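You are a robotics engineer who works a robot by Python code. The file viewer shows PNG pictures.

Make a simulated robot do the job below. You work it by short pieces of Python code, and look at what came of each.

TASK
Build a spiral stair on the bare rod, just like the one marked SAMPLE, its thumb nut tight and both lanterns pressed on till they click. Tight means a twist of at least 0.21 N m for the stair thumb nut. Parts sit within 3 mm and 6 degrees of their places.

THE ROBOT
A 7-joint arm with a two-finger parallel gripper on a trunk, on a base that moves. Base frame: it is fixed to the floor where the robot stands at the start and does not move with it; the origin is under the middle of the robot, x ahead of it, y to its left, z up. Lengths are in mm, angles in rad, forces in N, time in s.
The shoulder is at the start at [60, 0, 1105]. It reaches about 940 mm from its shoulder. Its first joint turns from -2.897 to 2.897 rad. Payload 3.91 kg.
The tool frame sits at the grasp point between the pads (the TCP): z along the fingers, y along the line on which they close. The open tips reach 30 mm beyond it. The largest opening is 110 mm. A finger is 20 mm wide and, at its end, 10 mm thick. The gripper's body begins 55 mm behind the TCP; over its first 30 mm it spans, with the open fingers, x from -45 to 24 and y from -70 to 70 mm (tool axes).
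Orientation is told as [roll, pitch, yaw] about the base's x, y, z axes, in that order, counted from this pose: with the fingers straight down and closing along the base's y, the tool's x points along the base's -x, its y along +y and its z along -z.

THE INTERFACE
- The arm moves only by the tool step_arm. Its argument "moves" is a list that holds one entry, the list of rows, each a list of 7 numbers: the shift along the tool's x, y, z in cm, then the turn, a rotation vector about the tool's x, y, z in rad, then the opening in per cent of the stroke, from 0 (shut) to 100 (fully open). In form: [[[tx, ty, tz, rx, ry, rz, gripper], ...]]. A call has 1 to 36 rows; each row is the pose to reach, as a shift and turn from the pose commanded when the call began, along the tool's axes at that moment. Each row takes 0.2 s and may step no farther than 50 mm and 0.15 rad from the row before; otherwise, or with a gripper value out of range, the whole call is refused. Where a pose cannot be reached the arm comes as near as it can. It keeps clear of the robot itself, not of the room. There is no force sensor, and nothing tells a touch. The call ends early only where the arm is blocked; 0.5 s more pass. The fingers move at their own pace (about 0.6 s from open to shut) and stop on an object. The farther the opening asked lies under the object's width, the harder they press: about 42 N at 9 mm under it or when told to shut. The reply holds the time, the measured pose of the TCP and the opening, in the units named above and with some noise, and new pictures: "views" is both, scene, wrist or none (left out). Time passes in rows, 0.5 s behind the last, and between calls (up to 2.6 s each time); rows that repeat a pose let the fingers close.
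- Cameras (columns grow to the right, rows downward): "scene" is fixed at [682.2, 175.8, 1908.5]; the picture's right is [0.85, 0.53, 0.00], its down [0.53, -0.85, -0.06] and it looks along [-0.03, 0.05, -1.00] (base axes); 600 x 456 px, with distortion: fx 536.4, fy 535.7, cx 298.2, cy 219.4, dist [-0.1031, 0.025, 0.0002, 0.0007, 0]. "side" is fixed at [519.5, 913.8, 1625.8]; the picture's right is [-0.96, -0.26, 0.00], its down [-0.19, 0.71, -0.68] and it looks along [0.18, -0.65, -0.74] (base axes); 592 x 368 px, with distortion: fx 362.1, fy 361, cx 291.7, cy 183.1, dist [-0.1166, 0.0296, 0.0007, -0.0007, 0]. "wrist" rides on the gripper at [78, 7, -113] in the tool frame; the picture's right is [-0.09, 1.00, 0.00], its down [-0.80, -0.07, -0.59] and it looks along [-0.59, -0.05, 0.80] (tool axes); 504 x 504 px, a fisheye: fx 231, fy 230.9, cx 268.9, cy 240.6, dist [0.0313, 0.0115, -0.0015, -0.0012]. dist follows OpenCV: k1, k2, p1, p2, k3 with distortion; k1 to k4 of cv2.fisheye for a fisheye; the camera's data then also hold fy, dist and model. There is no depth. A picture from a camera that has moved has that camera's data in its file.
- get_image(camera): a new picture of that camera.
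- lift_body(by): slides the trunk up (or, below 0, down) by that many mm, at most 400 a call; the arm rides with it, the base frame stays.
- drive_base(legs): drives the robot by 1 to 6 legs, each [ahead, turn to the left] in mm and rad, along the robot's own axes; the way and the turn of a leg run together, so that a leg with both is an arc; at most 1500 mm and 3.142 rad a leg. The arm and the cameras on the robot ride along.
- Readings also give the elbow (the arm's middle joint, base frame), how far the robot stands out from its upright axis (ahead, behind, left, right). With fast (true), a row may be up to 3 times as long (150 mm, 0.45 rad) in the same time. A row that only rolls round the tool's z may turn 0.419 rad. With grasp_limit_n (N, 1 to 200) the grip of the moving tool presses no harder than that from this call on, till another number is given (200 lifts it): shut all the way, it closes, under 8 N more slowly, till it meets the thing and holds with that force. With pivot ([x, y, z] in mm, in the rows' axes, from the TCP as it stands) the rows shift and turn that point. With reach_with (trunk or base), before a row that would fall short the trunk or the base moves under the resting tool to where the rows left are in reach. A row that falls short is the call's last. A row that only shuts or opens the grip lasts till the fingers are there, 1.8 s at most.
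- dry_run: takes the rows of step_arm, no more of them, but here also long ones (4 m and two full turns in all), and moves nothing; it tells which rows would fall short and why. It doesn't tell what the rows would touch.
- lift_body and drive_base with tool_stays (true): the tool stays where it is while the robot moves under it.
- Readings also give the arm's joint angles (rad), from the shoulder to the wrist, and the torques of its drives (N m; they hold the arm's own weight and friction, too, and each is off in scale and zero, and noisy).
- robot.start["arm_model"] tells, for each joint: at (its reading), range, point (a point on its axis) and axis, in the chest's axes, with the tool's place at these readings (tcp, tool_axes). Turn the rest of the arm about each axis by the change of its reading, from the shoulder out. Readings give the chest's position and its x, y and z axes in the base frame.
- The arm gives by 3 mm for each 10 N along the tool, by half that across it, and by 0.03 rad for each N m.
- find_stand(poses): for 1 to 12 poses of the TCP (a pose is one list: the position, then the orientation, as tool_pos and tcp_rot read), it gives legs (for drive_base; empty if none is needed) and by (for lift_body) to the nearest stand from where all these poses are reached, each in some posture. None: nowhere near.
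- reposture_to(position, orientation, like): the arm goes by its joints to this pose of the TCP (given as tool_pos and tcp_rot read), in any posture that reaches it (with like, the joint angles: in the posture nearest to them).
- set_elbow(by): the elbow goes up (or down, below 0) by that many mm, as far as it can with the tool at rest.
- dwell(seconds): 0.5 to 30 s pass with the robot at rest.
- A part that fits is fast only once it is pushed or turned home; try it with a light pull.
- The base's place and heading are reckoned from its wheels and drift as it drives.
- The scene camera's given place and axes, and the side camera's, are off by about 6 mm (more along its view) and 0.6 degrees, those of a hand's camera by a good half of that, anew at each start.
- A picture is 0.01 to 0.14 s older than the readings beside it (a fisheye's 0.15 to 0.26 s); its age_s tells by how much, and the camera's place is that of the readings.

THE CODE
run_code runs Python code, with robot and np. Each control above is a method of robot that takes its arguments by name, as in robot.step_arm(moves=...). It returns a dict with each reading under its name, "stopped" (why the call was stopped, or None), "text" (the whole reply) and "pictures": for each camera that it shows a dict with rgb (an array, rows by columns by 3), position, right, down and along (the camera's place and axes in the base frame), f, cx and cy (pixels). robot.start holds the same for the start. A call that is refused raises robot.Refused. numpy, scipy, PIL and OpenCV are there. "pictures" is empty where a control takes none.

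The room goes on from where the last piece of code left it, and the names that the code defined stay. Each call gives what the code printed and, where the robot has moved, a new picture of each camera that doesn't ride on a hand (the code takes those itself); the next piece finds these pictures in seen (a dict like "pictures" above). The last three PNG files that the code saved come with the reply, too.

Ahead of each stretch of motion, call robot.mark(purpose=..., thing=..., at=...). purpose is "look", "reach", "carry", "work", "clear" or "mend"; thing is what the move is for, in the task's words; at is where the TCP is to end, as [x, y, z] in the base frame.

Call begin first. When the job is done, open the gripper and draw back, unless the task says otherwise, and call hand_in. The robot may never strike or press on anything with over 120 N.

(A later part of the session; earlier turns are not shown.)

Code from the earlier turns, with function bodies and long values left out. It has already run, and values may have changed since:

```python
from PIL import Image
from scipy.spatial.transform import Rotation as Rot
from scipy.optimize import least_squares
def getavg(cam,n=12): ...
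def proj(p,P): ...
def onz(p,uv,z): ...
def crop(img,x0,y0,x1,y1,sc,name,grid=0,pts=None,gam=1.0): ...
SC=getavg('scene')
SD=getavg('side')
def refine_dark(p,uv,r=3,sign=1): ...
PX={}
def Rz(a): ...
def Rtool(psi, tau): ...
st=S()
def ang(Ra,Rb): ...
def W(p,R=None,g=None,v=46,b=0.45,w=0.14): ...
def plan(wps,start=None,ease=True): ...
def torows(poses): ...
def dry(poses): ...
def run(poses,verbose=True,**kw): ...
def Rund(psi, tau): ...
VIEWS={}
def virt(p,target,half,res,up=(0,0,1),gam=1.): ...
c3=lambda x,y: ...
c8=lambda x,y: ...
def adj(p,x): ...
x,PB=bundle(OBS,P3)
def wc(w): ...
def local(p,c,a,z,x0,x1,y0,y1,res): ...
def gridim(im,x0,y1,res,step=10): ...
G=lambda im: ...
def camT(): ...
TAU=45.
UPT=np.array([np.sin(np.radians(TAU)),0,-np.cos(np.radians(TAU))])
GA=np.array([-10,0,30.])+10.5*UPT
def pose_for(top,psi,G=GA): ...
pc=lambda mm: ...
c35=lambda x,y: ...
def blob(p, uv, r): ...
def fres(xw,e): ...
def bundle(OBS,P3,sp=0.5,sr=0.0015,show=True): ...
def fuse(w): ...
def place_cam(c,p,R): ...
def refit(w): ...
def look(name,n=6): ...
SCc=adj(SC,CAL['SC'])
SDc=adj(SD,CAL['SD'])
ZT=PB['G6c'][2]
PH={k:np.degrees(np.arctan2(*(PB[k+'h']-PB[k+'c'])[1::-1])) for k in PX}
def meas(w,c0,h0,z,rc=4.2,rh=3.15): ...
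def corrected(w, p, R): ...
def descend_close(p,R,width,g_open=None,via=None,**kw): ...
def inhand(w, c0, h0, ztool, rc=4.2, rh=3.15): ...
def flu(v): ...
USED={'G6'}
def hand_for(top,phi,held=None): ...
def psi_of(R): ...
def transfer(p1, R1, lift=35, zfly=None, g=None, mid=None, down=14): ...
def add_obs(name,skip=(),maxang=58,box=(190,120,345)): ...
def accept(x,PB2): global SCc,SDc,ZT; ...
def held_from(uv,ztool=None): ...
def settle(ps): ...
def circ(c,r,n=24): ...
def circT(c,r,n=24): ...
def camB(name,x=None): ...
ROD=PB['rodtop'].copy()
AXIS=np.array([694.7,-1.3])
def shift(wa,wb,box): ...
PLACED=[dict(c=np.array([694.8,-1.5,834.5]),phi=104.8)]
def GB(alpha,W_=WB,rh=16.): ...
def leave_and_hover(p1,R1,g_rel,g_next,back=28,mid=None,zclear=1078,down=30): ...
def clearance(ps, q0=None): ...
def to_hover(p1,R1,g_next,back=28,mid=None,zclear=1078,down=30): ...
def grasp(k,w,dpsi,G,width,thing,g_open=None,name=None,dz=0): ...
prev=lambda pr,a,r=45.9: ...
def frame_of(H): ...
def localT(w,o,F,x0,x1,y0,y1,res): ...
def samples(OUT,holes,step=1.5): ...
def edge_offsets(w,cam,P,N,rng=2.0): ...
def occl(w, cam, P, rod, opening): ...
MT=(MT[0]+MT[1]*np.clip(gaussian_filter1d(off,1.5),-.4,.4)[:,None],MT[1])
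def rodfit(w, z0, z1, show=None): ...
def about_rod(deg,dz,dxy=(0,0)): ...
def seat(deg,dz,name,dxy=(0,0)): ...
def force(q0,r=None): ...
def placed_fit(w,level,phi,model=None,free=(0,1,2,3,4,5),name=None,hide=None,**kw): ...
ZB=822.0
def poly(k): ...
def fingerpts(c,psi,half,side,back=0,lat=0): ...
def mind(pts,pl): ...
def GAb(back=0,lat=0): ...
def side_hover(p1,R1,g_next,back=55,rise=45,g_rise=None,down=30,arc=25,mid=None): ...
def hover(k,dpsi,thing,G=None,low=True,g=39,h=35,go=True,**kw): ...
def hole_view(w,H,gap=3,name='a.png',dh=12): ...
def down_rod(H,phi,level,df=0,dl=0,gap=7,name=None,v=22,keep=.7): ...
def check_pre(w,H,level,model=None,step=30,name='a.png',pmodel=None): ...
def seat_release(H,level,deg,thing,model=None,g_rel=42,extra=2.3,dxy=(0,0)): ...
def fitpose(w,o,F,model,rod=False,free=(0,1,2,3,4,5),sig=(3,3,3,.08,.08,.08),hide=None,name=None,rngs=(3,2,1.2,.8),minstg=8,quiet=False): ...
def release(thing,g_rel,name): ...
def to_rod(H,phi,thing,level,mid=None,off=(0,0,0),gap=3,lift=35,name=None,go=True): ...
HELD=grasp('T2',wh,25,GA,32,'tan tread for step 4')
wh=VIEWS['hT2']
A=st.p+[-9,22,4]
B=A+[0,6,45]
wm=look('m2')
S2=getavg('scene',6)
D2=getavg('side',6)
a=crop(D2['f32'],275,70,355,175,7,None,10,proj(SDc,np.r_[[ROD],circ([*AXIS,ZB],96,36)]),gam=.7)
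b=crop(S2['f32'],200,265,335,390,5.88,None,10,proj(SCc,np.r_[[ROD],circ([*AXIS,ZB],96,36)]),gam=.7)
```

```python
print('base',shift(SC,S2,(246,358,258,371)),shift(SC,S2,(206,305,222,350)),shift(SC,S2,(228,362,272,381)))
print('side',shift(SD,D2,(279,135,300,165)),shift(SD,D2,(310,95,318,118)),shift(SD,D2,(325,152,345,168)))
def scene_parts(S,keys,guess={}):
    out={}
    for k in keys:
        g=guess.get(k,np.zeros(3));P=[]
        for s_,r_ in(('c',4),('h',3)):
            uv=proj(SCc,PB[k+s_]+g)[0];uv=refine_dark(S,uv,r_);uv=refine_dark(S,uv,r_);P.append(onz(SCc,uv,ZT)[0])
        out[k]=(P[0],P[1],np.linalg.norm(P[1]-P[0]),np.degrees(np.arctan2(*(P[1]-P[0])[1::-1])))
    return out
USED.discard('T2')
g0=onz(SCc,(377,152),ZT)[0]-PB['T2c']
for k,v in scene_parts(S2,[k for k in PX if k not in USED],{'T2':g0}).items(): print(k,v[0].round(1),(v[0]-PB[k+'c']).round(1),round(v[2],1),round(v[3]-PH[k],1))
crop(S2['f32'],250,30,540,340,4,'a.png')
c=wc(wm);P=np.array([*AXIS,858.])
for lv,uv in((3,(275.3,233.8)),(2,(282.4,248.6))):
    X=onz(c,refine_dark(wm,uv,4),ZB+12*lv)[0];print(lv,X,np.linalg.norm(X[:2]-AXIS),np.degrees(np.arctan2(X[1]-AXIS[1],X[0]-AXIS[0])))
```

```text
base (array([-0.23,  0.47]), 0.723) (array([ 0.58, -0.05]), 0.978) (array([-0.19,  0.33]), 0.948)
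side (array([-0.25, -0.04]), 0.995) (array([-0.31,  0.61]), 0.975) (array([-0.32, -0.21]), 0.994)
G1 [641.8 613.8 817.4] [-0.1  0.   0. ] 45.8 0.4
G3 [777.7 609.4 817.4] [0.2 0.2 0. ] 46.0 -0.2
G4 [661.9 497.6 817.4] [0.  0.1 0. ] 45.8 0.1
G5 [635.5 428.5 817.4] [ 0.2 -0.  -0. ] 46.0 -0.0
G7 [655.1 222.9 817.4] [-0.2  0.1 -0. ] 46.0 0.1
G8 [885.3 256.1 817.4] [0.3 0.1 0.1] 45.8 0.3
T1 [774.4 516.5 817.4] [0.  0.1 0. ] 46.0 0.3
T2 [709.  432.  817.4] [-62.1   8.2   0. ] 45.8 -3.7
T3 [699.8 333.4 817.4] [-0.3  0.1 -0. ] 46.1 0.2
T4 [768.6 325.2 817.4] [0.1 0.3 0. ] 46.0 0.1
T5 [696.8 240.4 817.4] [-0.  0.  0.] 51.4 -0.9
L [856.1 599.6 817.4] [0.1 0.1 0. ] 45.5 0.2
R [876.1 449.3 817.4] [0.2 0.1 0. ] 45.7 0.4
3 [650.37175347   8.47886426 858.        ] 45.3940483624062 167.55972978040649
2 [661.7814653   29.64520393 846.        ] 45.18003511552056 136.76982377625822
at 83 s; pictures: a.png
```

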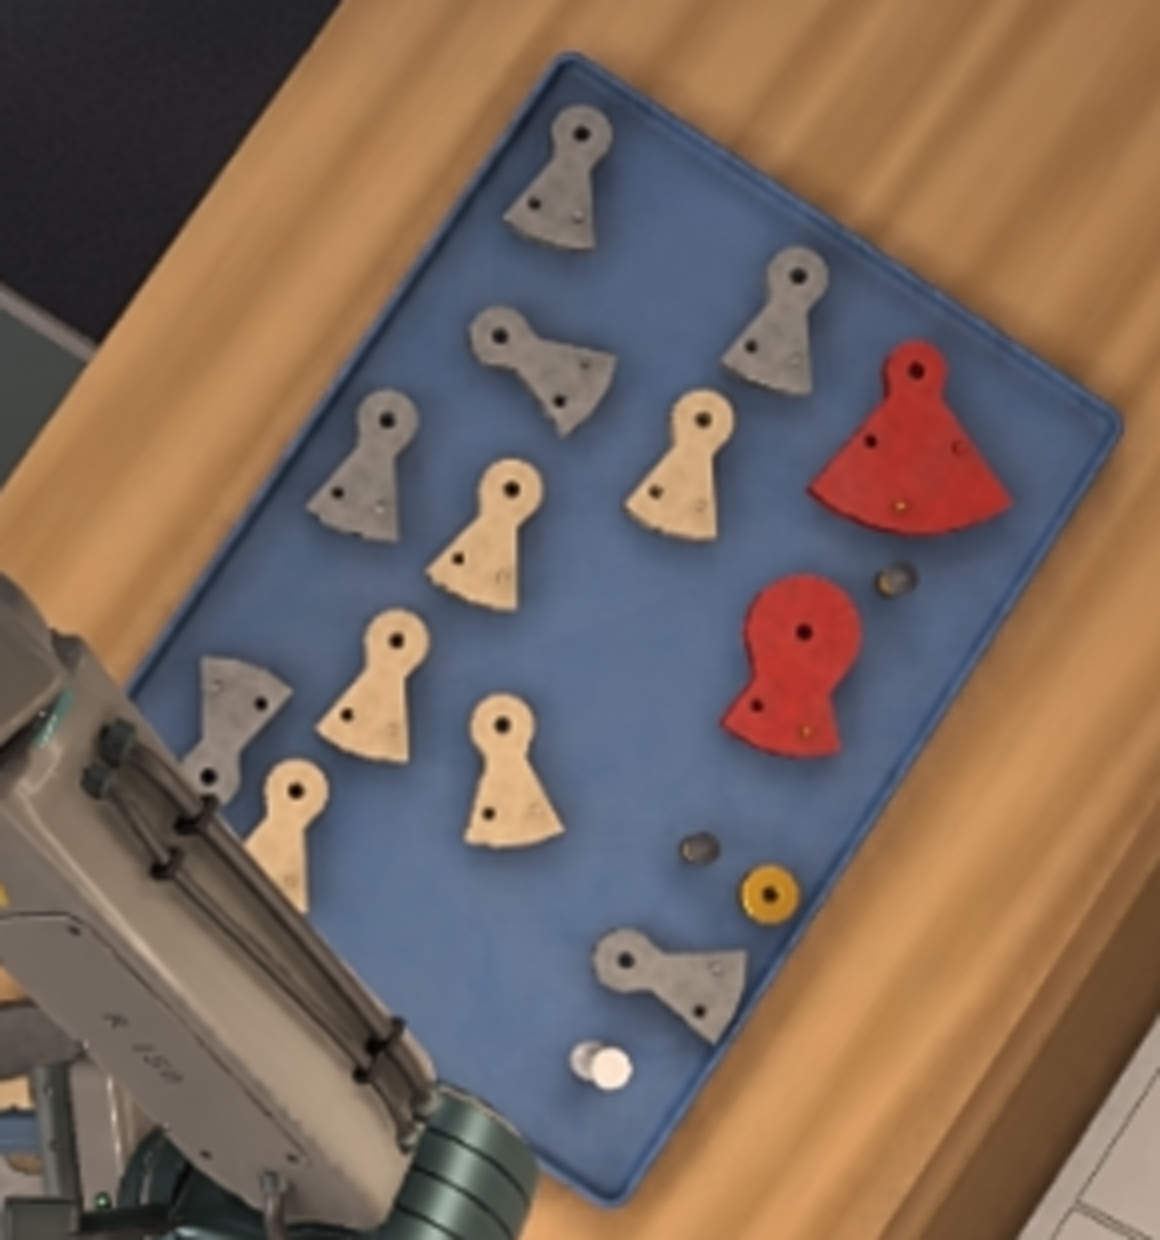

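```python
v=scene_parts(S2,['T2'],{'T2':g0})['T2'];PB['T2c'],PB['T2h'],PH['T2']=v[0],v[1],v[3]
def need(c,msg):
    if not c: raise RuntimeError('CHECK FAILED: '+msg)
def grasp(k,w,dpsi,G,width,thing,g_open=None,name=None,dz=0):
    c,h,d,a=meas(w,PB[k+'c'],PB[k+'h'],ZT); print('seen',c.round(2),round(d,2),round(a,2))
    need(abs(d-45.9)<.9 and np.linalg.norm(c-PB[k+'c'])<2.5 and abs(a-PH[k])<2,'part not where expected')
    p,R=pose_for(c+[0,0,dz],a+dpsi,G); p,R=corrected(w,p,R); p[2]=pose_for(c+[0,0,dz],a+dpsi,G)[0][2]-0.8
    robot.mark(purpose='reach',thing=thing,at=[float(v) for v in p])
    descend_close(p,R,width,g_open=g_open)
    return after_grasp(k,c,h,width,name)
def after_grasp(k,c,h,width,name=None):
    w5=look(name or 'g'+k); pe,Re=w5['pose']; c0=Re.T@(c-pe);h0=Re.T@(h-pe)
    crop(w5['f32'],190,120,340,275,5,'b.png',10,proj(camT(),[c0,h0]),gam=.8)
    need(abs(st.last['opening']-(width-1.7))<1.5,'opening')
    ct,ht,uv=inhand(w5,c0,h0,UPT@c0)
    need(np.linalg.norm(ct-c0)<3.5 and np.linalg.norm(ht-h0)<4 and abs(np.linalg.norm(ht-ct)-45.9)<.7,'pose in hand')
    H=held_from(uv,UPT@c0); H['view']=w5; H['k']=k; USED.add(k)
    print('expected',flu(c0).round(2),flu(h0).round(2),'held',flu(H['c']).round(2),flu(H['h']).round(2),'corner z',round((pe+Re@[-10,0,30])[2]-(ZT-12),2))
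    return H
def direct_hover(p1,R1,g_next,down=30,mid=None):
    a0=psi_of(st.R);a1=psi_of(R1);B=p1+[0,0,down];m=(st.p+B)/2 if mid is None else np.array(mid,float)
    if mid is None: m[2]=st.p[2]-15
    return settle(plan([W(m,Rtool((a0+a1)/2,TAU),g_next),W(B,R1,b=15),W(p1,R1,v=20)]))
def hover(k,dpsi,thing,G=None,how=None,g=39,h=35,go=True,**kw):
    G=GA if G is None else G;how=how or side_hover
    p,R=pose_for(PB[k+'c']+[0,0,h],PH[k]+dpsi,G)
    ps=how(p,R,pc(g),**kw);d=dry(ps);print(len(ps),d,clearance(ps))
    if not go: return ps
    need(d.startswith('every row'),'reach')
    robot.mark(purpose='reach',thing=thing,at=[float(v) for v in p-[0,0,h]])
    run(ps);w=look('h'+k)
    crop(w['f32'],150,110,390,280,4,'c.png',20,proj(wc(w),[PB[k+'c'],PB[k+'h']]));return w
AXIS=np.array([695.1,-2.0]);ROD[:2]=AXIS
wh=hover('T2',25,'tan tread for step 4',how=direct_hover)
HELD=grasp('T2',wh,25,GA,32,'tan tread for step 4')
```

```text
14 every row is in reach ('forearm 261 body 106 fingers 29 ikerr 0.0', array([-0.61,  0.9 ,  0.05,  1.79, -0.97,  1.02, -0.51]))
t 86.0 rows 14 pos [704.1, 446.2, 871.5] err [-0.2  0.9  1.3] [-0.004  0.001  0.002] open 39.2 
  q [-0.438, 0.92, 0.279, 1.785, -1.121, 1.155, -0.424] elb [537.7, 424.5, 1305.7] tq [0.05, -21.83, 1.16, -4.03, -0.35, 0.84, 0.1] chest [186.2, 283.1, 1105.3]
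seen [708.96 432.18 817.37] 45.85 -95.13
t 87.7 rows 6 pos [703.4, 446.5, 837.1] err [-0.6  1.   2.7] [-0.007  0.001 -0.004] open 30.0 
  q [-0.456, 0.995, 0.255, 1.765, -1.155, 1.121, -0.379] elb [545.5, 435.7, 1284.5] tq [0.3, -22.89, 1.06, -3.18, -0.29, 0.75, 0.07] chest [186.2, 283.0, 1105.3]
plane from scale -18.85 from arm -18.56
expected [ 14.07   0.49 -18.56] [ 55.64 -18.83 -18.78] held [ 13.83  -0.16 -18.71] [ 55.49 -19.32 -18.71] corner z 2.28
at 88 s; pictures: scene, side, c.png, b.png
```

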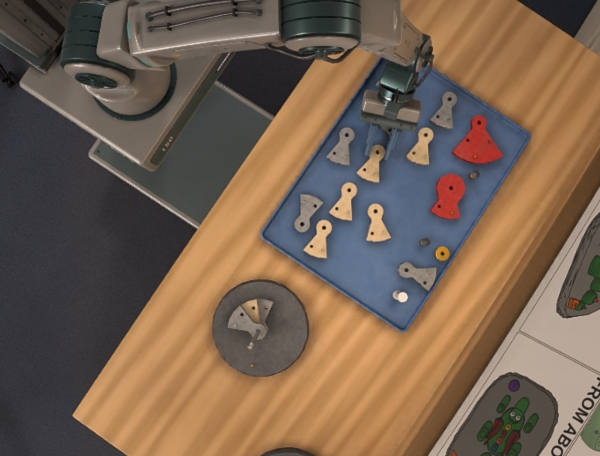

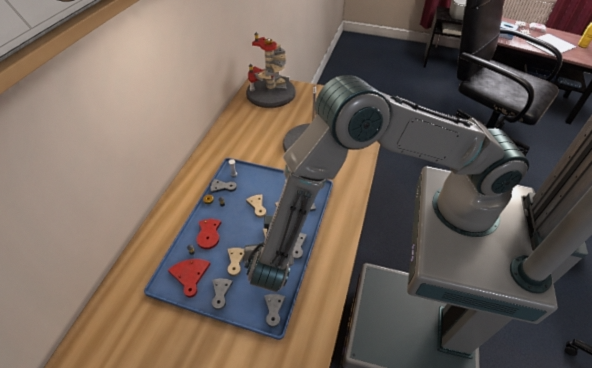

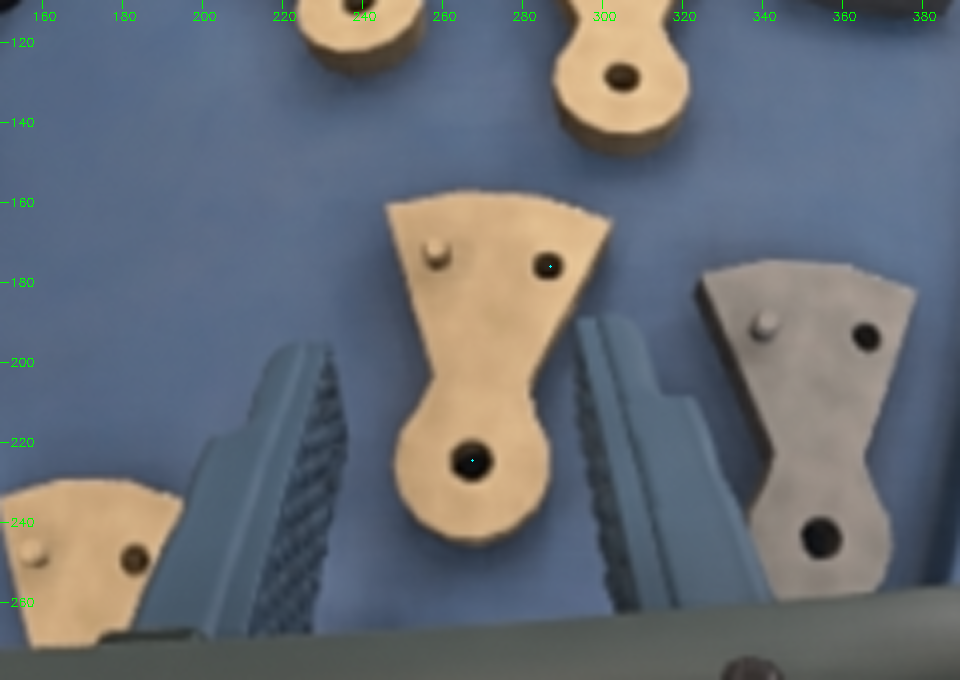

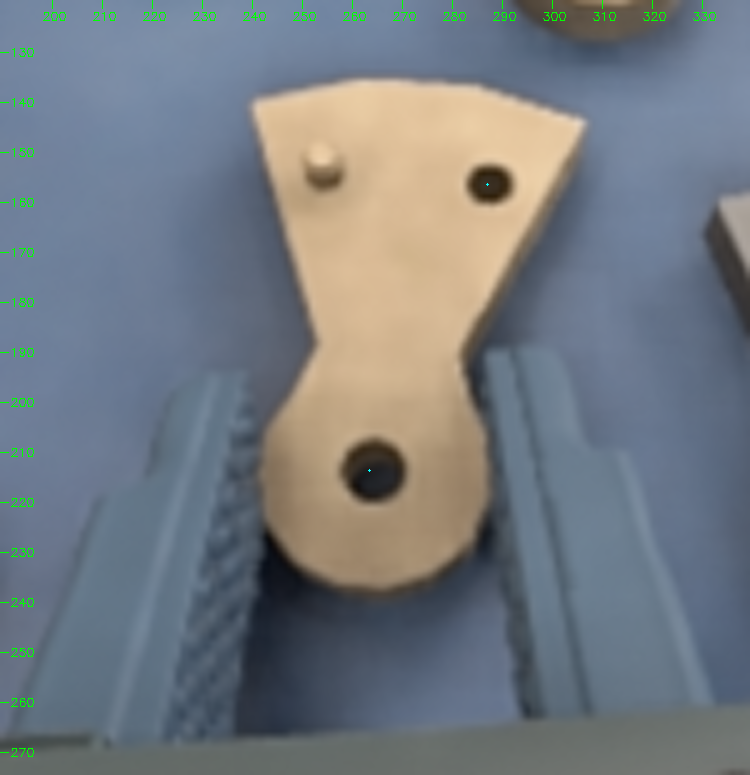

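```python
S3=getavg('scene',8)
def base_circle(S):
    a=np.linspace(0,2*np.pi,120,endpoint=False);N=np.c_[np.cos(a),np.sin(a),0*a];P=np.array([694.7,-1.3,ZB])+96*N
    off,stg=edge_offsets(S,SCc,P,N,3.5);ok=stg>10
    return off,ok,N
o1,k1,N=base_circle(SC);o2,k2,_=base_circle(S3);ok=k1&k2
s=least_squares(lambda d:(N[ok,:2]@d-(o2-o1)[ok]),[0,0],loss='cauchy',f_scale=.3);print('base shift',s.x,ok.sum())
print('tip',shift(SC,S3,(244,340,256,352)),'peg',shift(SC,S3,(247,359,257,369)))
for lv,ph in((1,105.1),(2,135.66),(3,166)):
    P=prev(dict(c=np.array([*AXIS,ZB+12*lv]),phi=ph),0);X=onz(SCc,refine_dark(S3,proj(SCc,P)[0],3),P[2])[0];d=X[:2]-np.array([694.7,-1.3])-s.x;print(lv,X.round(2),np.hypot(*d).round(2),np.degrees(np.arctan2(d[1],d[0])).round(2))
AXIS=np.array([694.7,-1.3])+s.x;ROD[:2]=AXIS
w=to_rod(HELD,195.7,'tan tread for step 4',4)
```

```text
base shift [ 0.87410341 -0.13062829] 114
tip (array([0.46, 0.37]), 0.898) peg (array([-1.85, -3.81]), 0.244)
1 [683.47  40.79 834.  ] 43.92 105.99
2 [662.51  29.33 846.  ] 45.16 137.07
3 [650.44   8.36 858.  ] 46.18 167.76
16 every row is in reach ('forearm 238 body 88 fingers 11 ikerr 0.0', array([ 0.17,  0.73, -0.18,  1.39, -0.55,  1.48, -0.88]))
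t 91.2 rows 16 pos [705.4, 7.9, 1067.0] err [-0.8  0.5 -0.5] [-0.007  0.002  0.002] open 30.0 
  q [0.288, 0.724, 0.0, 1.4, -0.649, 1.522, -0.803] elb [515.2, 197.2, 1361.1] tq [-0.12, -23.56, -0.67, -6.39, -0.74, 0.53, 0.1] chest [186.8, 282.3, 1104.9]
[-1.0499 -0.1541  0.0285 -0.0068  0.0027  0.0012]
hub at [ 694.77   -1.68 1048.92]
peg hole shift [-0.17 -0.16]
at 91 s; pictures: scene, side, a.png
```

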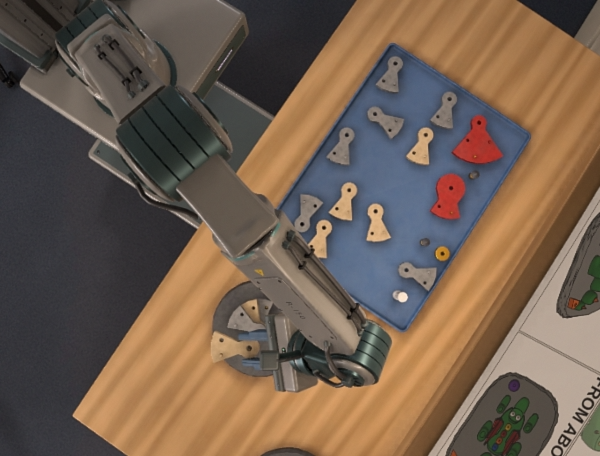

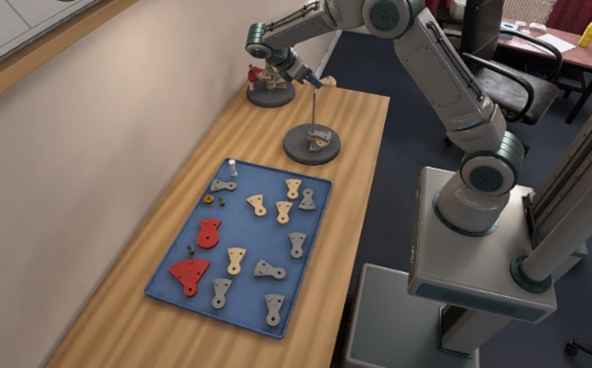

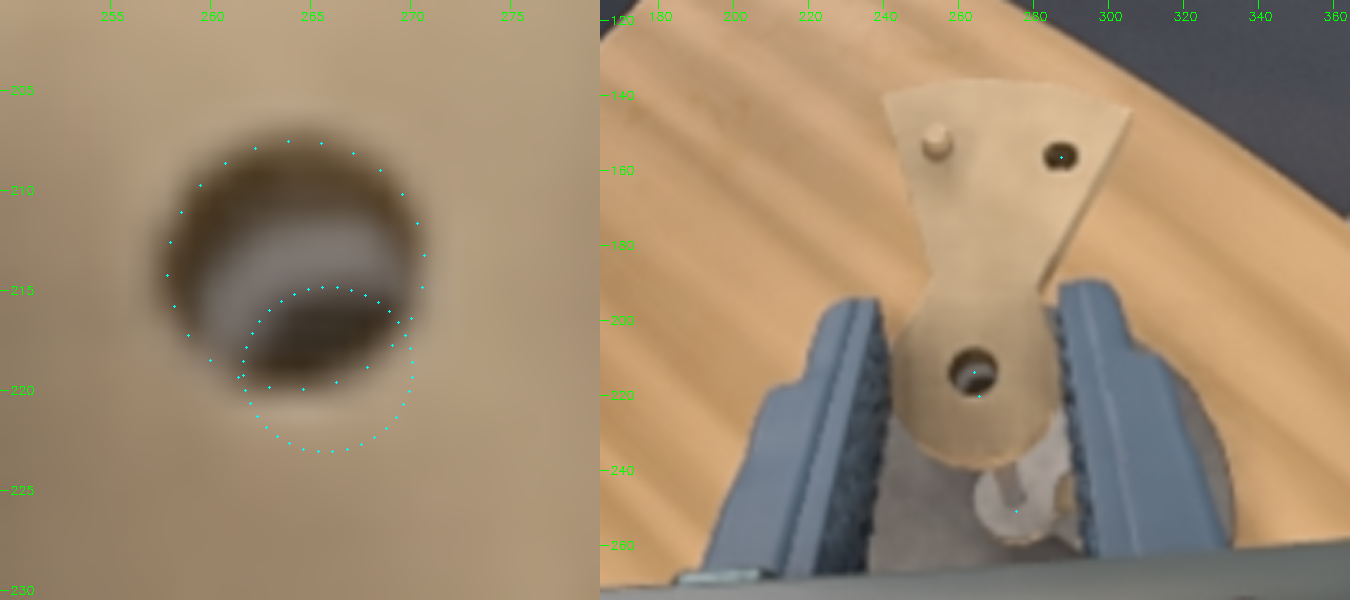

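```python
PLACED[-1]=dict(c=np.array([*AXIS,858.]),phi=166.6)
w=down_rod(HELD,196.2,4,dl=-.4,keep=.5)
check_pre(w,HELD,4);print(rodfit(w,900,990)[:2])
```

```text
12 ('forearm 152 body 17 fingers 10 ikerr 0.0', array([ 0.24,  1.  , -0.08,  1.43, -0.62,  1.25, -0.66]))
t 94.0 rows 12 pos [707.7, 7.7, 896.1] err [1.7 0.  1.4] [-0.003 -0.001 -0.002] open 30.3 
  q [0.274, 0.993, -0.021, 1.433, -0.665, 1.267, -0.628] elb [568.3, 182.8, 1283.4] tq [0.28, -24.16, -0.93, -5.5, -0.56, 0.65, 0.11] chest [186.7, 282.3, 1104.9]
[ 0.6969 -0.0983  1.0366 -0.003  -0.0018 -0.0019]
hub at [696.04  -1.41 876.83] hole at [651.98 -14.14 876.81]
held 6dof: fit n 95 med 0.11 d [ 1.16  0.64 -3.31] deg [-0.1  -1.52 -0.32] dil 0.04 sd [0.13 0.1  0.57 0.49 0.42 0.09 0.03]
held flat: fit n 96 med 0.14 d [ 0.15 -0.    0.  ] deg [0.   0.   0.06] dil -0.06 sd [0.05 0.05 0.09 0.03]
held phi 196.17256606317522 hub [695.89  -1.46 876.83] hole [651.81 -14.24 876.81]
prev: fit n 48 med 0.17 d [-0.79 -0.13  0.  ] deg [0.   0.   0.85] dil -0.19 sd [0.05 0.29 0.33 0.05]
placed {'c': array([696.37489709,  -1.48760303, 858.        ]), 'phi': np.float64(167.45400875158816)}
peg at [652.59 -15.25 858.  ] mismatch in tread axes [ -0.46   1.14 -18.81]
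(array([695.99016348,  -1.73559546]), np.float64(3.912415248097207))
at 94 s; pictures: scene, side, b.png, a.png
```

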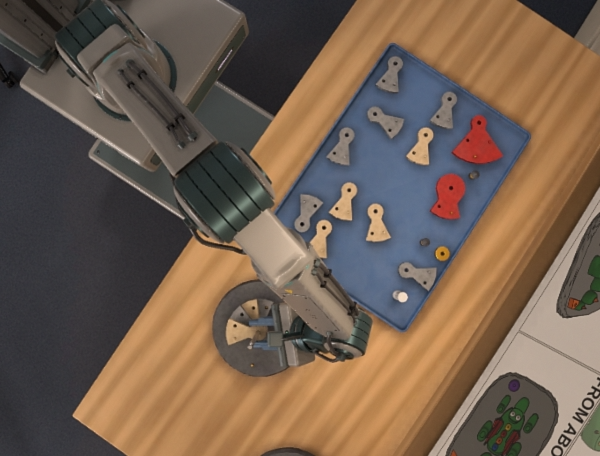

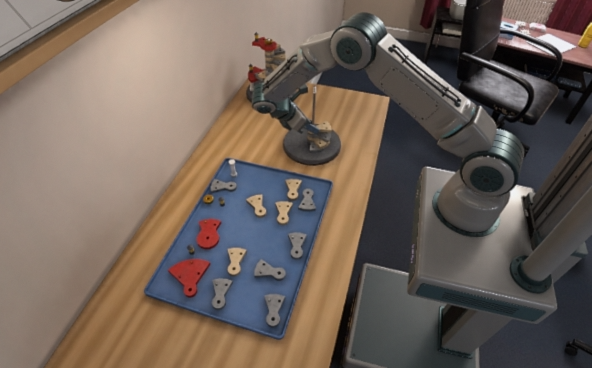

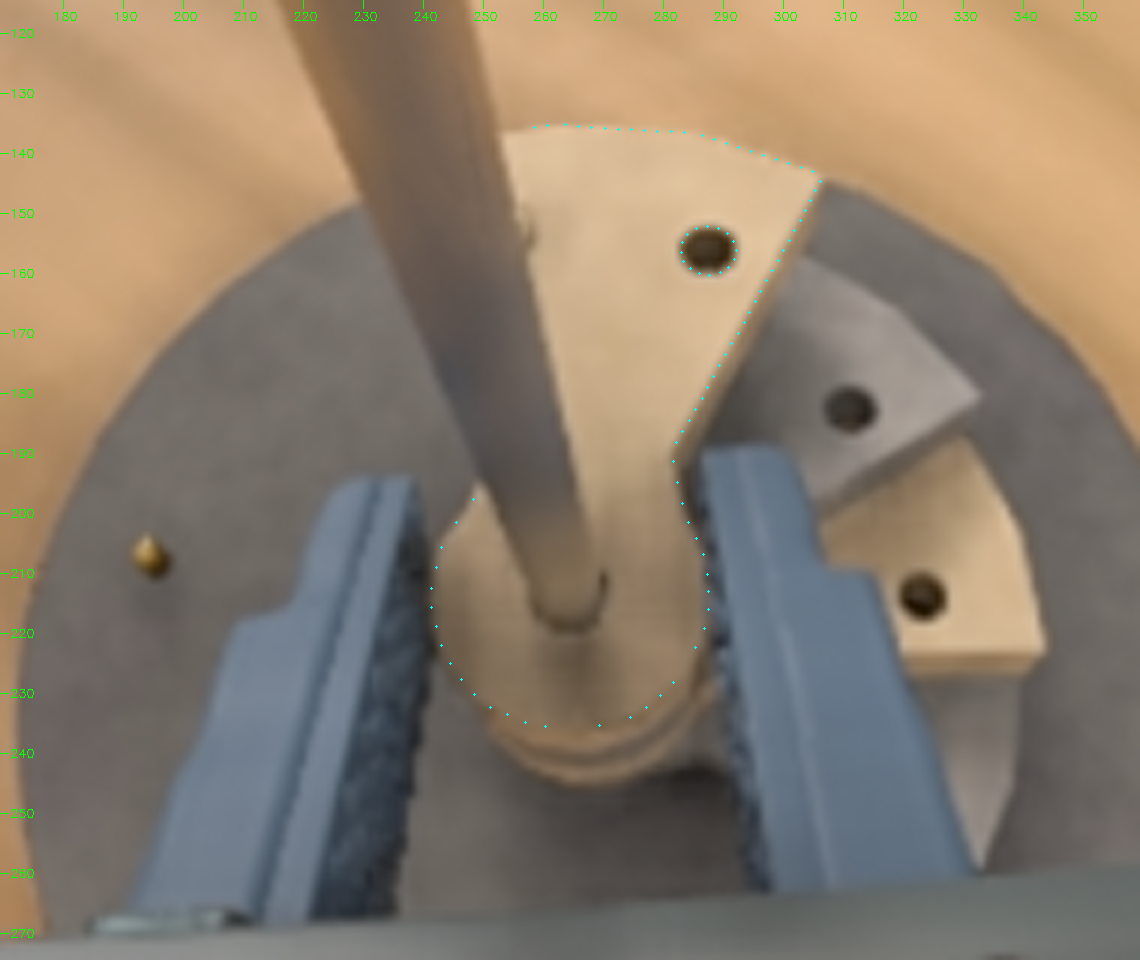

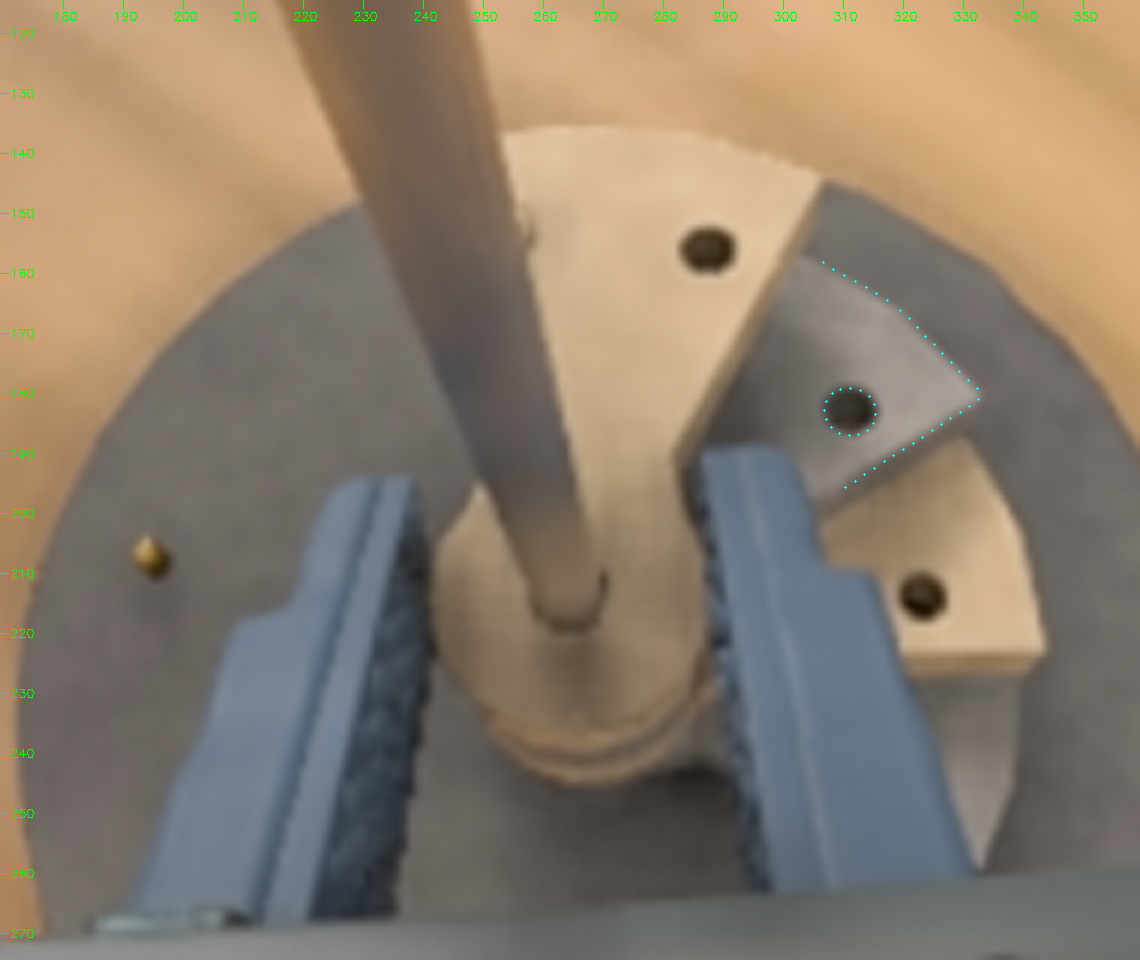

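```python
def pegpos(w,uv,z):
    # centre of a brass peg by its colour
    u,v=int(round(uv[0])),int(round(uv[1]));I=w['f32'][v-8:v+9,u-8:u+9];m=(I[...,0]-I[...,2])/(I.sum(2)+30);m=np.clip(m-np.median(m)-.03,0,.08)
    Y,X=np.mgrid[v-8:v+9,u-8:u+9];c=np.array([(m*X).sum(),(m*Y).sum()])/m.sum();return onz(wc(w),c,z)[0]
def polar(X,c): d=X[:2]-c[:2];return round(np.hypot(*d),2),round(np.degrees(np.arctan2(d[1],d[0]))%360,2)
for n,uv,H_ in(('dT6',(176.5,181),None),('x2T6',(181,183),None),('dG2',(183.5,238.5),None),('sG2',(182,237),None),('dT2',(194.5,207),None)):
    w_=VIEWS[n];X=pegpos(w_,uv,ZB+2.3);ax=np.array([694.7,-1.3]) if n!='dT2' else np.array([695.9,-1.5]);print(n,X.round(2),polar(X,ax))
for lv,uv in((3,(311.2,183)),(2,(323.2,213.8))):
    X=onz(wc(w),blob(w,uv,4.1)[0],ZB+12*lv)[0];print(lv,X.round(2),polar(X,np.array([695.9,-1.5])))
```

```text
dT6 [719.68 -66.39 824.3 ] (np.float64(69.72), np.float64(290.99))
x2T6 [720.66 -72.2  824.3 ] (np.float64(75.51), np.float64(290.11))
dG2 [721.41 -71.09 824.3 ] (np.float64(74.72), np.float64(290.94))
sG2 [720.62 -70.97 824.3 ] (np.float64(74.33), np.float64(290.41))
dT2 [721.44 -71.91 824.3 ] (np.float64(74.9), np.float64(289.94))
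3 [651.25   8.48 858.  ] (np.float64(45.75), np.float64(167.4))
2 [662.65  29.97 846.  ] (np.float64(45.78), np.float64(136.57))
at 94 s; pictures: none, as the robot has not moved
```

```python
AXIS=np.array([695.7,-1.5]);ROD[:2]=AXIS;PHI0=104.6
def seat(deg,dz,name,dxy=(0,0),twist=0):
    q0=np.array(st.last['joint torques']);p,R=about_rod(deg,dz,dxy);p1,R1=about_rod(deg,-1.,dxy)
    ws=([W(p1,R1,v=3,b=.3)] if abs(deg)>.5 or np.hypot(*dxy)>.5 else [])+[W(p,R,v=3.5,b=.1)]
    if twist: ws+=[W(*about_rod(deg+twist,dz,dxy),v=3.5,w=.02)]
    run(settle(plan(ws)));w=look(name);print(w['devs'][:3].mean(0).round(4))
    print('force',force(q0).round(1));return w
def seat_release(H,level,deg,thing,model=None,g_rel=42,extra=2.5,dxy=(0,0),twist=0):
    w=VIEWS['d'+H['k']];pe,Re=w['pose'];zt=ZB+12*level
    dz=zt-(st.p+st.R@H['c'])[2]-extra
    ws=seat(deg,dz,'s'+H['k'],dxy,twist)
    pe,Re=ws['pose'];z=(pe+Re@H['c'])[2]
    o,F=frame_of(H);model=model or MT
    a=fitpose(w,o,F,model,rod=True,quiet=True);b=fitpose(ws,o,F,model,rod=True,quiet=True);dr=np.degrees(Rot.from_matrix(a[1].T@b[1]).as_rotvec())
    print('top z',round(z,2),'nominal',zt,'turn in grip',dr.round(2))
    if z-zt>1.6 or np.abs(dr[:2]).max()>1.8: 
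        crop(ws['f32'],170,115,360,275,6,'a.png',10,H['uv'],gam=.8);print('NOT SEATED?');return False
    return rel_check(H,level,thing,model,g_rel)
def rel_check(H,level,thing,model=None,g_rel=42):
    wr=release(thing,pc(g_rel),'x'+H['k']);phi=psi_of(st.R)+np.degrees(np.arctan2(*flu(H['h']-H['c'])[1::-1]))
    placed_fit(wr,level,phi,model=model,name='b.png');pl=placed_fit(wr,level,phi,model=model,free=(0,1,5));PLACED.append(pl)
    c=wc(wr)
    for lv in(level-1,level-2):
        try:
            P=prev(dict(c=np.array([*pl['c'][:2],ZB+12*lv]),phi=ideal(lv)),0);uv=proj(c,P)[0];u2=blob(wr,refine_dark(wr,uv,6),4.)[0];print('  level',lv,polar(onz(c,u2,P[2])[0],pl['c']),'ideal',ideal(lv))
        except Exception: pass
    return True
def ideal(lv): return (PHI0+30*(lv-1)+(30 if lv>6 else 0))%360
ok=seat_release(HELD,4,1.1,'tan tread for step 4',twist=-2.9)
```

```text
t 95.6 rows 7 pos [706.3, 6.8, 888.6] err [ 0.  -0.5  2.4] [-0.001  0.005  0.004] open 30.3 
  q [0.278, 1.021, -0.023, 1.401, -0.649, 1.288, -0.625] elb [573.9, 180.7, 1270.7] tq [0.23, -22.35, -0.7, -4.82, -0.14, -0.16, 0.13] chest [186.4, 282.5, 1104.9]
[ 0.6337 -0.8667  2.1538 -0.0008  0.0063  0.0023]
force [-0.7  0.4  5. ]
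top z 869.23 nominal 870.0 turn in grip [-0.45  0.5   0.12]
t 97.1 rows 5 pos [704.3, 7.4, 900.9] err [-2.   0.1  0.7] [ 0.003 -0.003  0.004] open 42.1 
  q [0.281, 0.99, -0.021, 1.419, -0.644, 1.29, -0.634] elb [567.2, 179.9, 1280.7] tq [0.54, -24.78, -1.23, -5.14, -0.62, 0.66, 0.04] chest [186.7, 282.3, 1104.9]
fit n 98 med 0.13 d [ 2.55  0.51 -1.28] deg [-0.93  0.4   0.03] dil 0.04 sd [0.15 0.1  0.59 0.43 0.38 0.09 0.03]
placed {'c': array([693.35999375,  -2.63038359, 868.7159387 ]), 'phi': np.float64(194.42811196996962)}
fit n 98 med 0.16 d [1.76 0.07 0.  ] deg [0.   0.   0.26] dil -0.07 sd [0.05 0.05 0.09 0.03]
placed {'c': array([694.0136419 ,  -2.00183637, 870.        ]), 'phi': np.float64(194.6640189229022)}
  level 3 (np.float64(46.16), np.float64(165.02)) ideal 164.6
  level 2 (np.float64(50.61), np.float64(134.79)) ideal 134.6
at 97 s; pictures: scene, side, b.png
```

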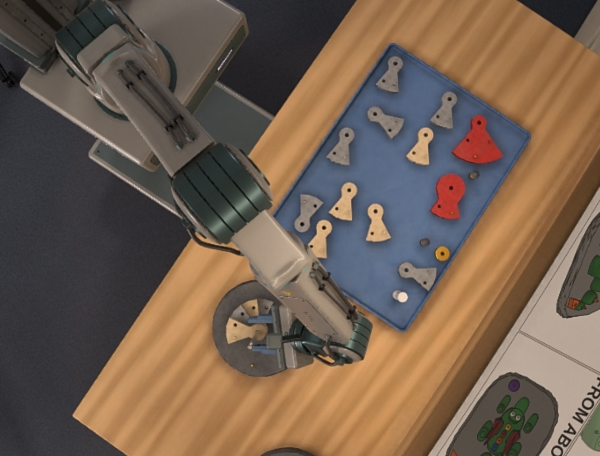

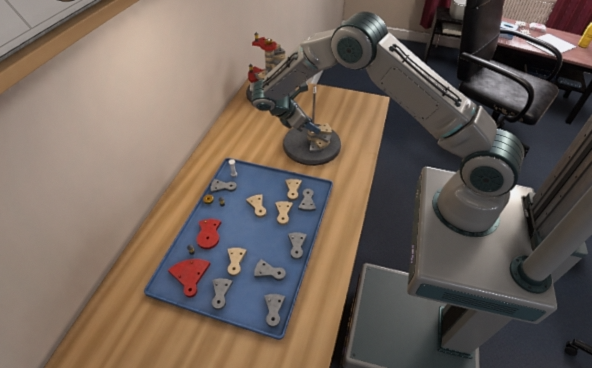

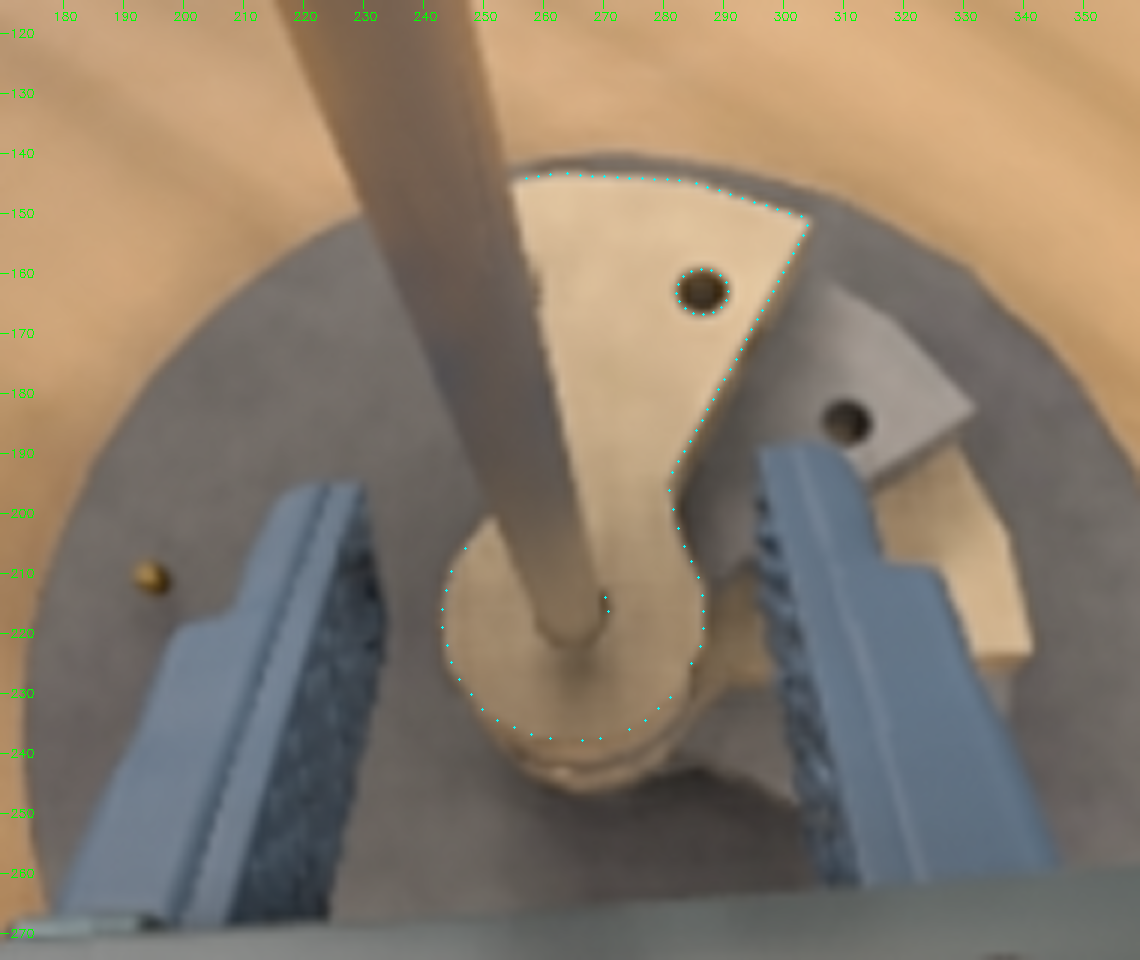

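```python
PLACED[-1]['c'][:2]=AXIS
def scene_check(k):
    S_=getavg('scene',3);v=scene_parts(S_,[k])[k];print('scene',k,(v[0]-PB[k+'c']).round(1),round(v[2],1),round(v[3]-PH[k],1));return v
scene_check('G5')
wh=hover('G5',0,'grey tread for step 5',G=GAb(0,.7),g=34.5,h=16)
print(meas(wh,PB['G5c'],PB['G5h'],ZT),PB['G5c']);print(wh['devs'].round(4))
c,h,d,a=meas(wh,PB['G5c'],PB['G5h'],ZT);pe,Re=wh['pose'];print('hub in hand frame',flu(Re.T@(c-pe)))
rim=[c+Rz(-2)@[-29.5,y_,0] for y_ in range(-60,30,5)]
fg=[[x_,s*(34.5/2+1.3+t),30] for x_ in(-10,10) for s in(-1,1) for t in(0,9.7)]
fgd=[pe+Re@np.array(f)-[0,0,5.5] for f in fg if f[0]<0]
crop(wh['f32'],220,170,330,270,10,'a.png',10,np.r_[proj(wc(wh),rim),proj(camT(),fg),proj(wc(wh),fgd)],gam=.7)
```

```text
scene G5 [ 0.2  0.  -0. ] 46.0 -0.0
15 every row is in reach ('forearm 173 body 46 fingers 22 ikerr 0.0', array([-0.63,  0.93,  0.05,  1.81, -0.7 ,  1.1 , -0.32]))
t 100.4 rows 15 pos [636.5, 444.5, 851.3] err [-0.   1.9  0.1] [-0.008  0.     0.001] open 35.3 
  q [-0.48, 0.953, 0.255, 1.799, -0.845, 1.208, -0.215] elb [536.6, 438.8, 1294.1] tq [0.48, -22.52, 0.98, -3.42, -0.18, 0.72, 0.0] chest [186.8, 282.6, 1105.2]
(array([635.77805721, 428.43268823, 817.36708569]), array([634.30493575, 382.97007753, 817.36708569]), np.float64(45.4864711601403), np.float64(-91.85590136370415)) [635.34152266 428.49460384 817.37020317]
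[[ 1.712   0.4689  0.3369 -0.0069  0.0012 -0.0015]
 [-0.0291  1.8958  0.1455 -0.0076  0.0003  0.0007]
 [ 0.238   0.7247 -1.145  -0.0067 -0.0001 -0.0015]
 [ 0.      0.      0.      0.      0.      0.    ]]
hub in hand frame [ 14.83116474  -0.73793766 -33.77441978]
at 100 s; pictures: scene, side, c.png, a.png
```

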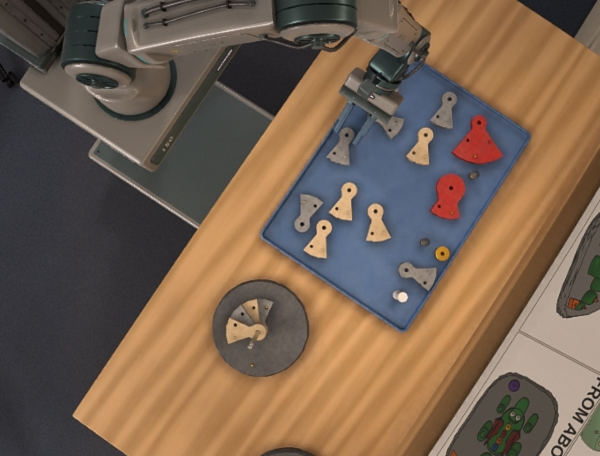

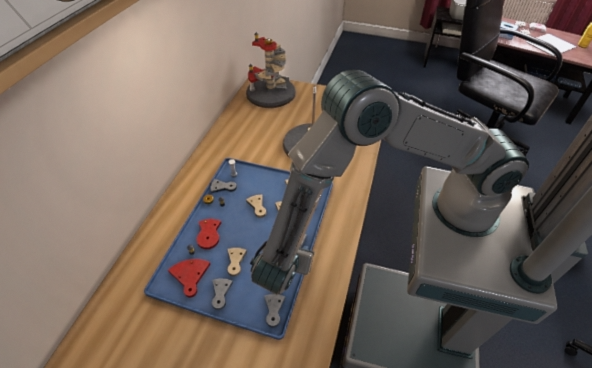

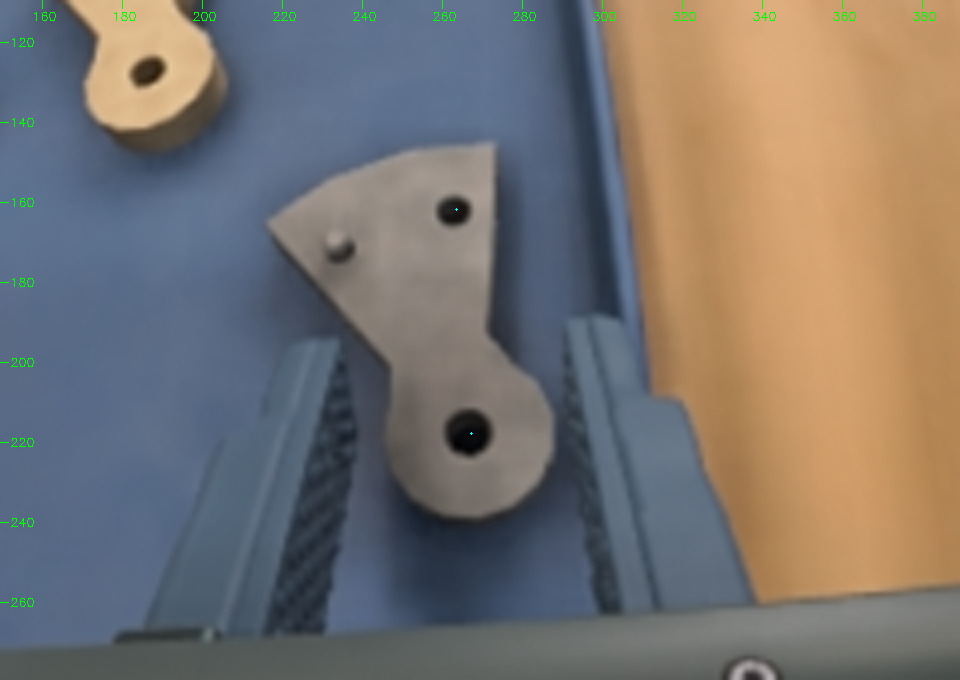

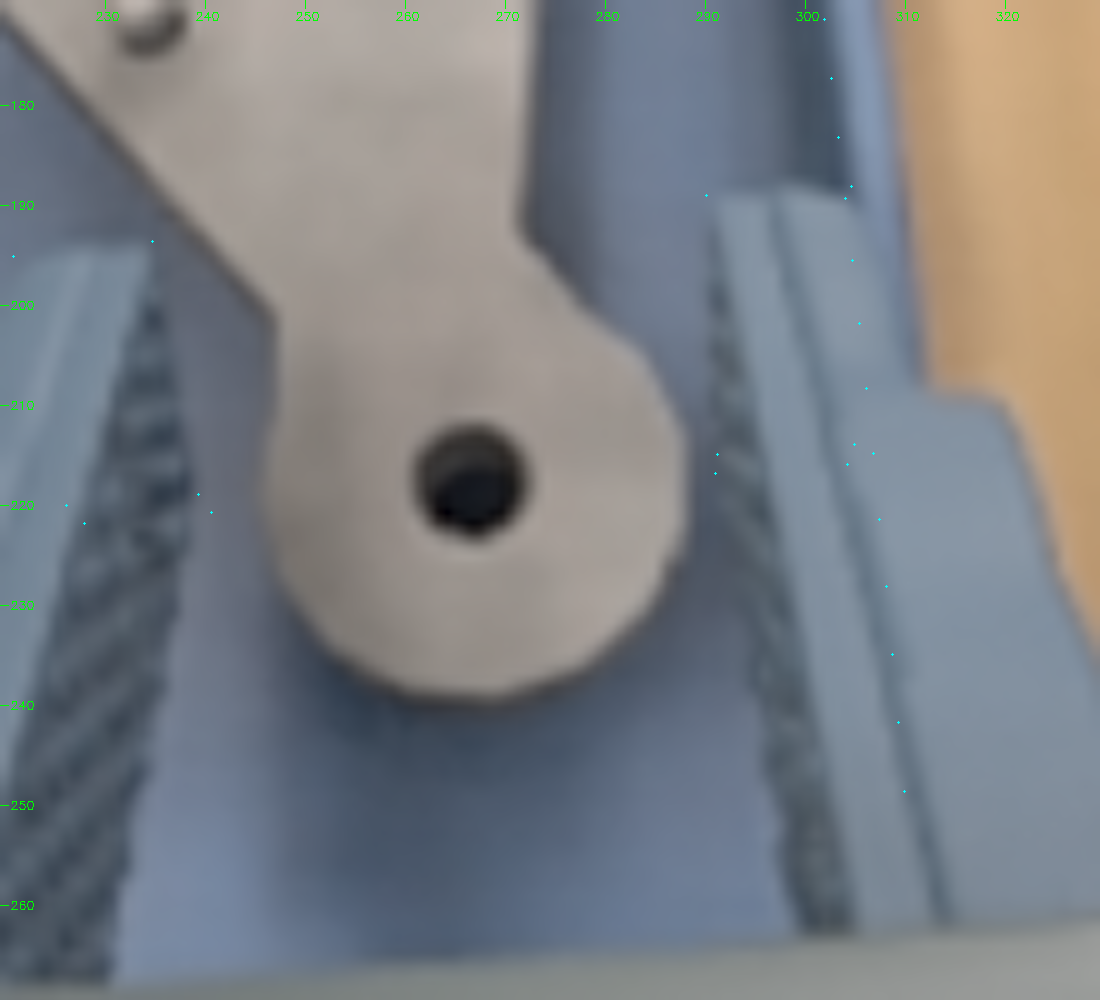

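```python
def grasp_tight(k,wh,G,thing,dpsi):
    c,h,d,a=meas(wh,PB[k+'c'],PB[k+'h'],ZT); print('seen',c.round(2),round(d,2),round(a,2))
    need(abs(d-45.9)<.9 and np.linalg.norm(c-PB[k+'c'])<2.5 and abs(a-PH[k])<2,'part not where expected')
    p,R=pose_for(c,a+dpsi,G); p,R=corrected(wh,p,R); p[2]=pose_for(c,a,G)[0][2]-0.8;print('move',(p-st.p).round(2))
    robot.mark(purpose='reach',thing=thing,at=[float(v) for v in p])
    ps=plan([W(p,R,v=7)]); ps+=[(p,R,pc(21))]*2; run(ps)
    return after_grasp(k,c,h,32)
HELD=grasp_tight('G5',wh,GAb(0,.7),'grey tread for step 5',0)
w=to_rod(HELD,ideal(5),'grey tread for step 5',5)
```

```text
seen [635.78 428.43 817.37] 45.49 -91.86
move [ -0.11  -0.87 -16.8 ]
t 102.3 rows 6 pos [636.4, 442.9, 834.8] err [-0.   1.2  0.4] [-0.005  0.002 -0.005] open 30.3 
  q [-0.485, 0.988, 0.246, 1.787, -0.855, 1.189, -0.201] elb [545.0, 442.8, 1284.5] tq [0.16, -21.99, 1.15, -3.1, -0.15, 0.73, 0.08] chest [186.7, 282.5, 1105.2]
plane from scale -17.14 from arm -17.4
expected [ 13.78  -0.19 -17.4 ] [ 59.27  -0.04 -17.59] held [ 13.84  -0.17 -17.27] [ 59.78  -0.64 -17.27] corner z 1.12
16 every row is in reach ('forearm 237 body 87 fingers 11 ikerr 0.0', array([ 0.17,  0.71, -0.17,  1.45, -0.59,  1.42, -0.9 ]))
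t 105.7 rows 16 pos [704.6, 7.5, 1067.1] err [-1.  -0.7  1. ] [-0.     0.003 -0.003] open 30.3 
  q [0.274, 0.702, -0.009, 1.445, -0.675, 1.463, -0.845] elb [509.0, 200.3, 1368.6] tq [0.04, -23.06, -0.9, -6.25, -0.83, 0.55, 0.08] chest [186.8, 282.4, 1104.9]
[-0.184  -0.6569  0.8342  0.0004  0.0028 -0.003 ]
hub at [ 695.5    -1.96 1049.58]
peg hole shift [-0.09 -0.18]
at 106 s; pictures: scene, side, b.png, a.png
```

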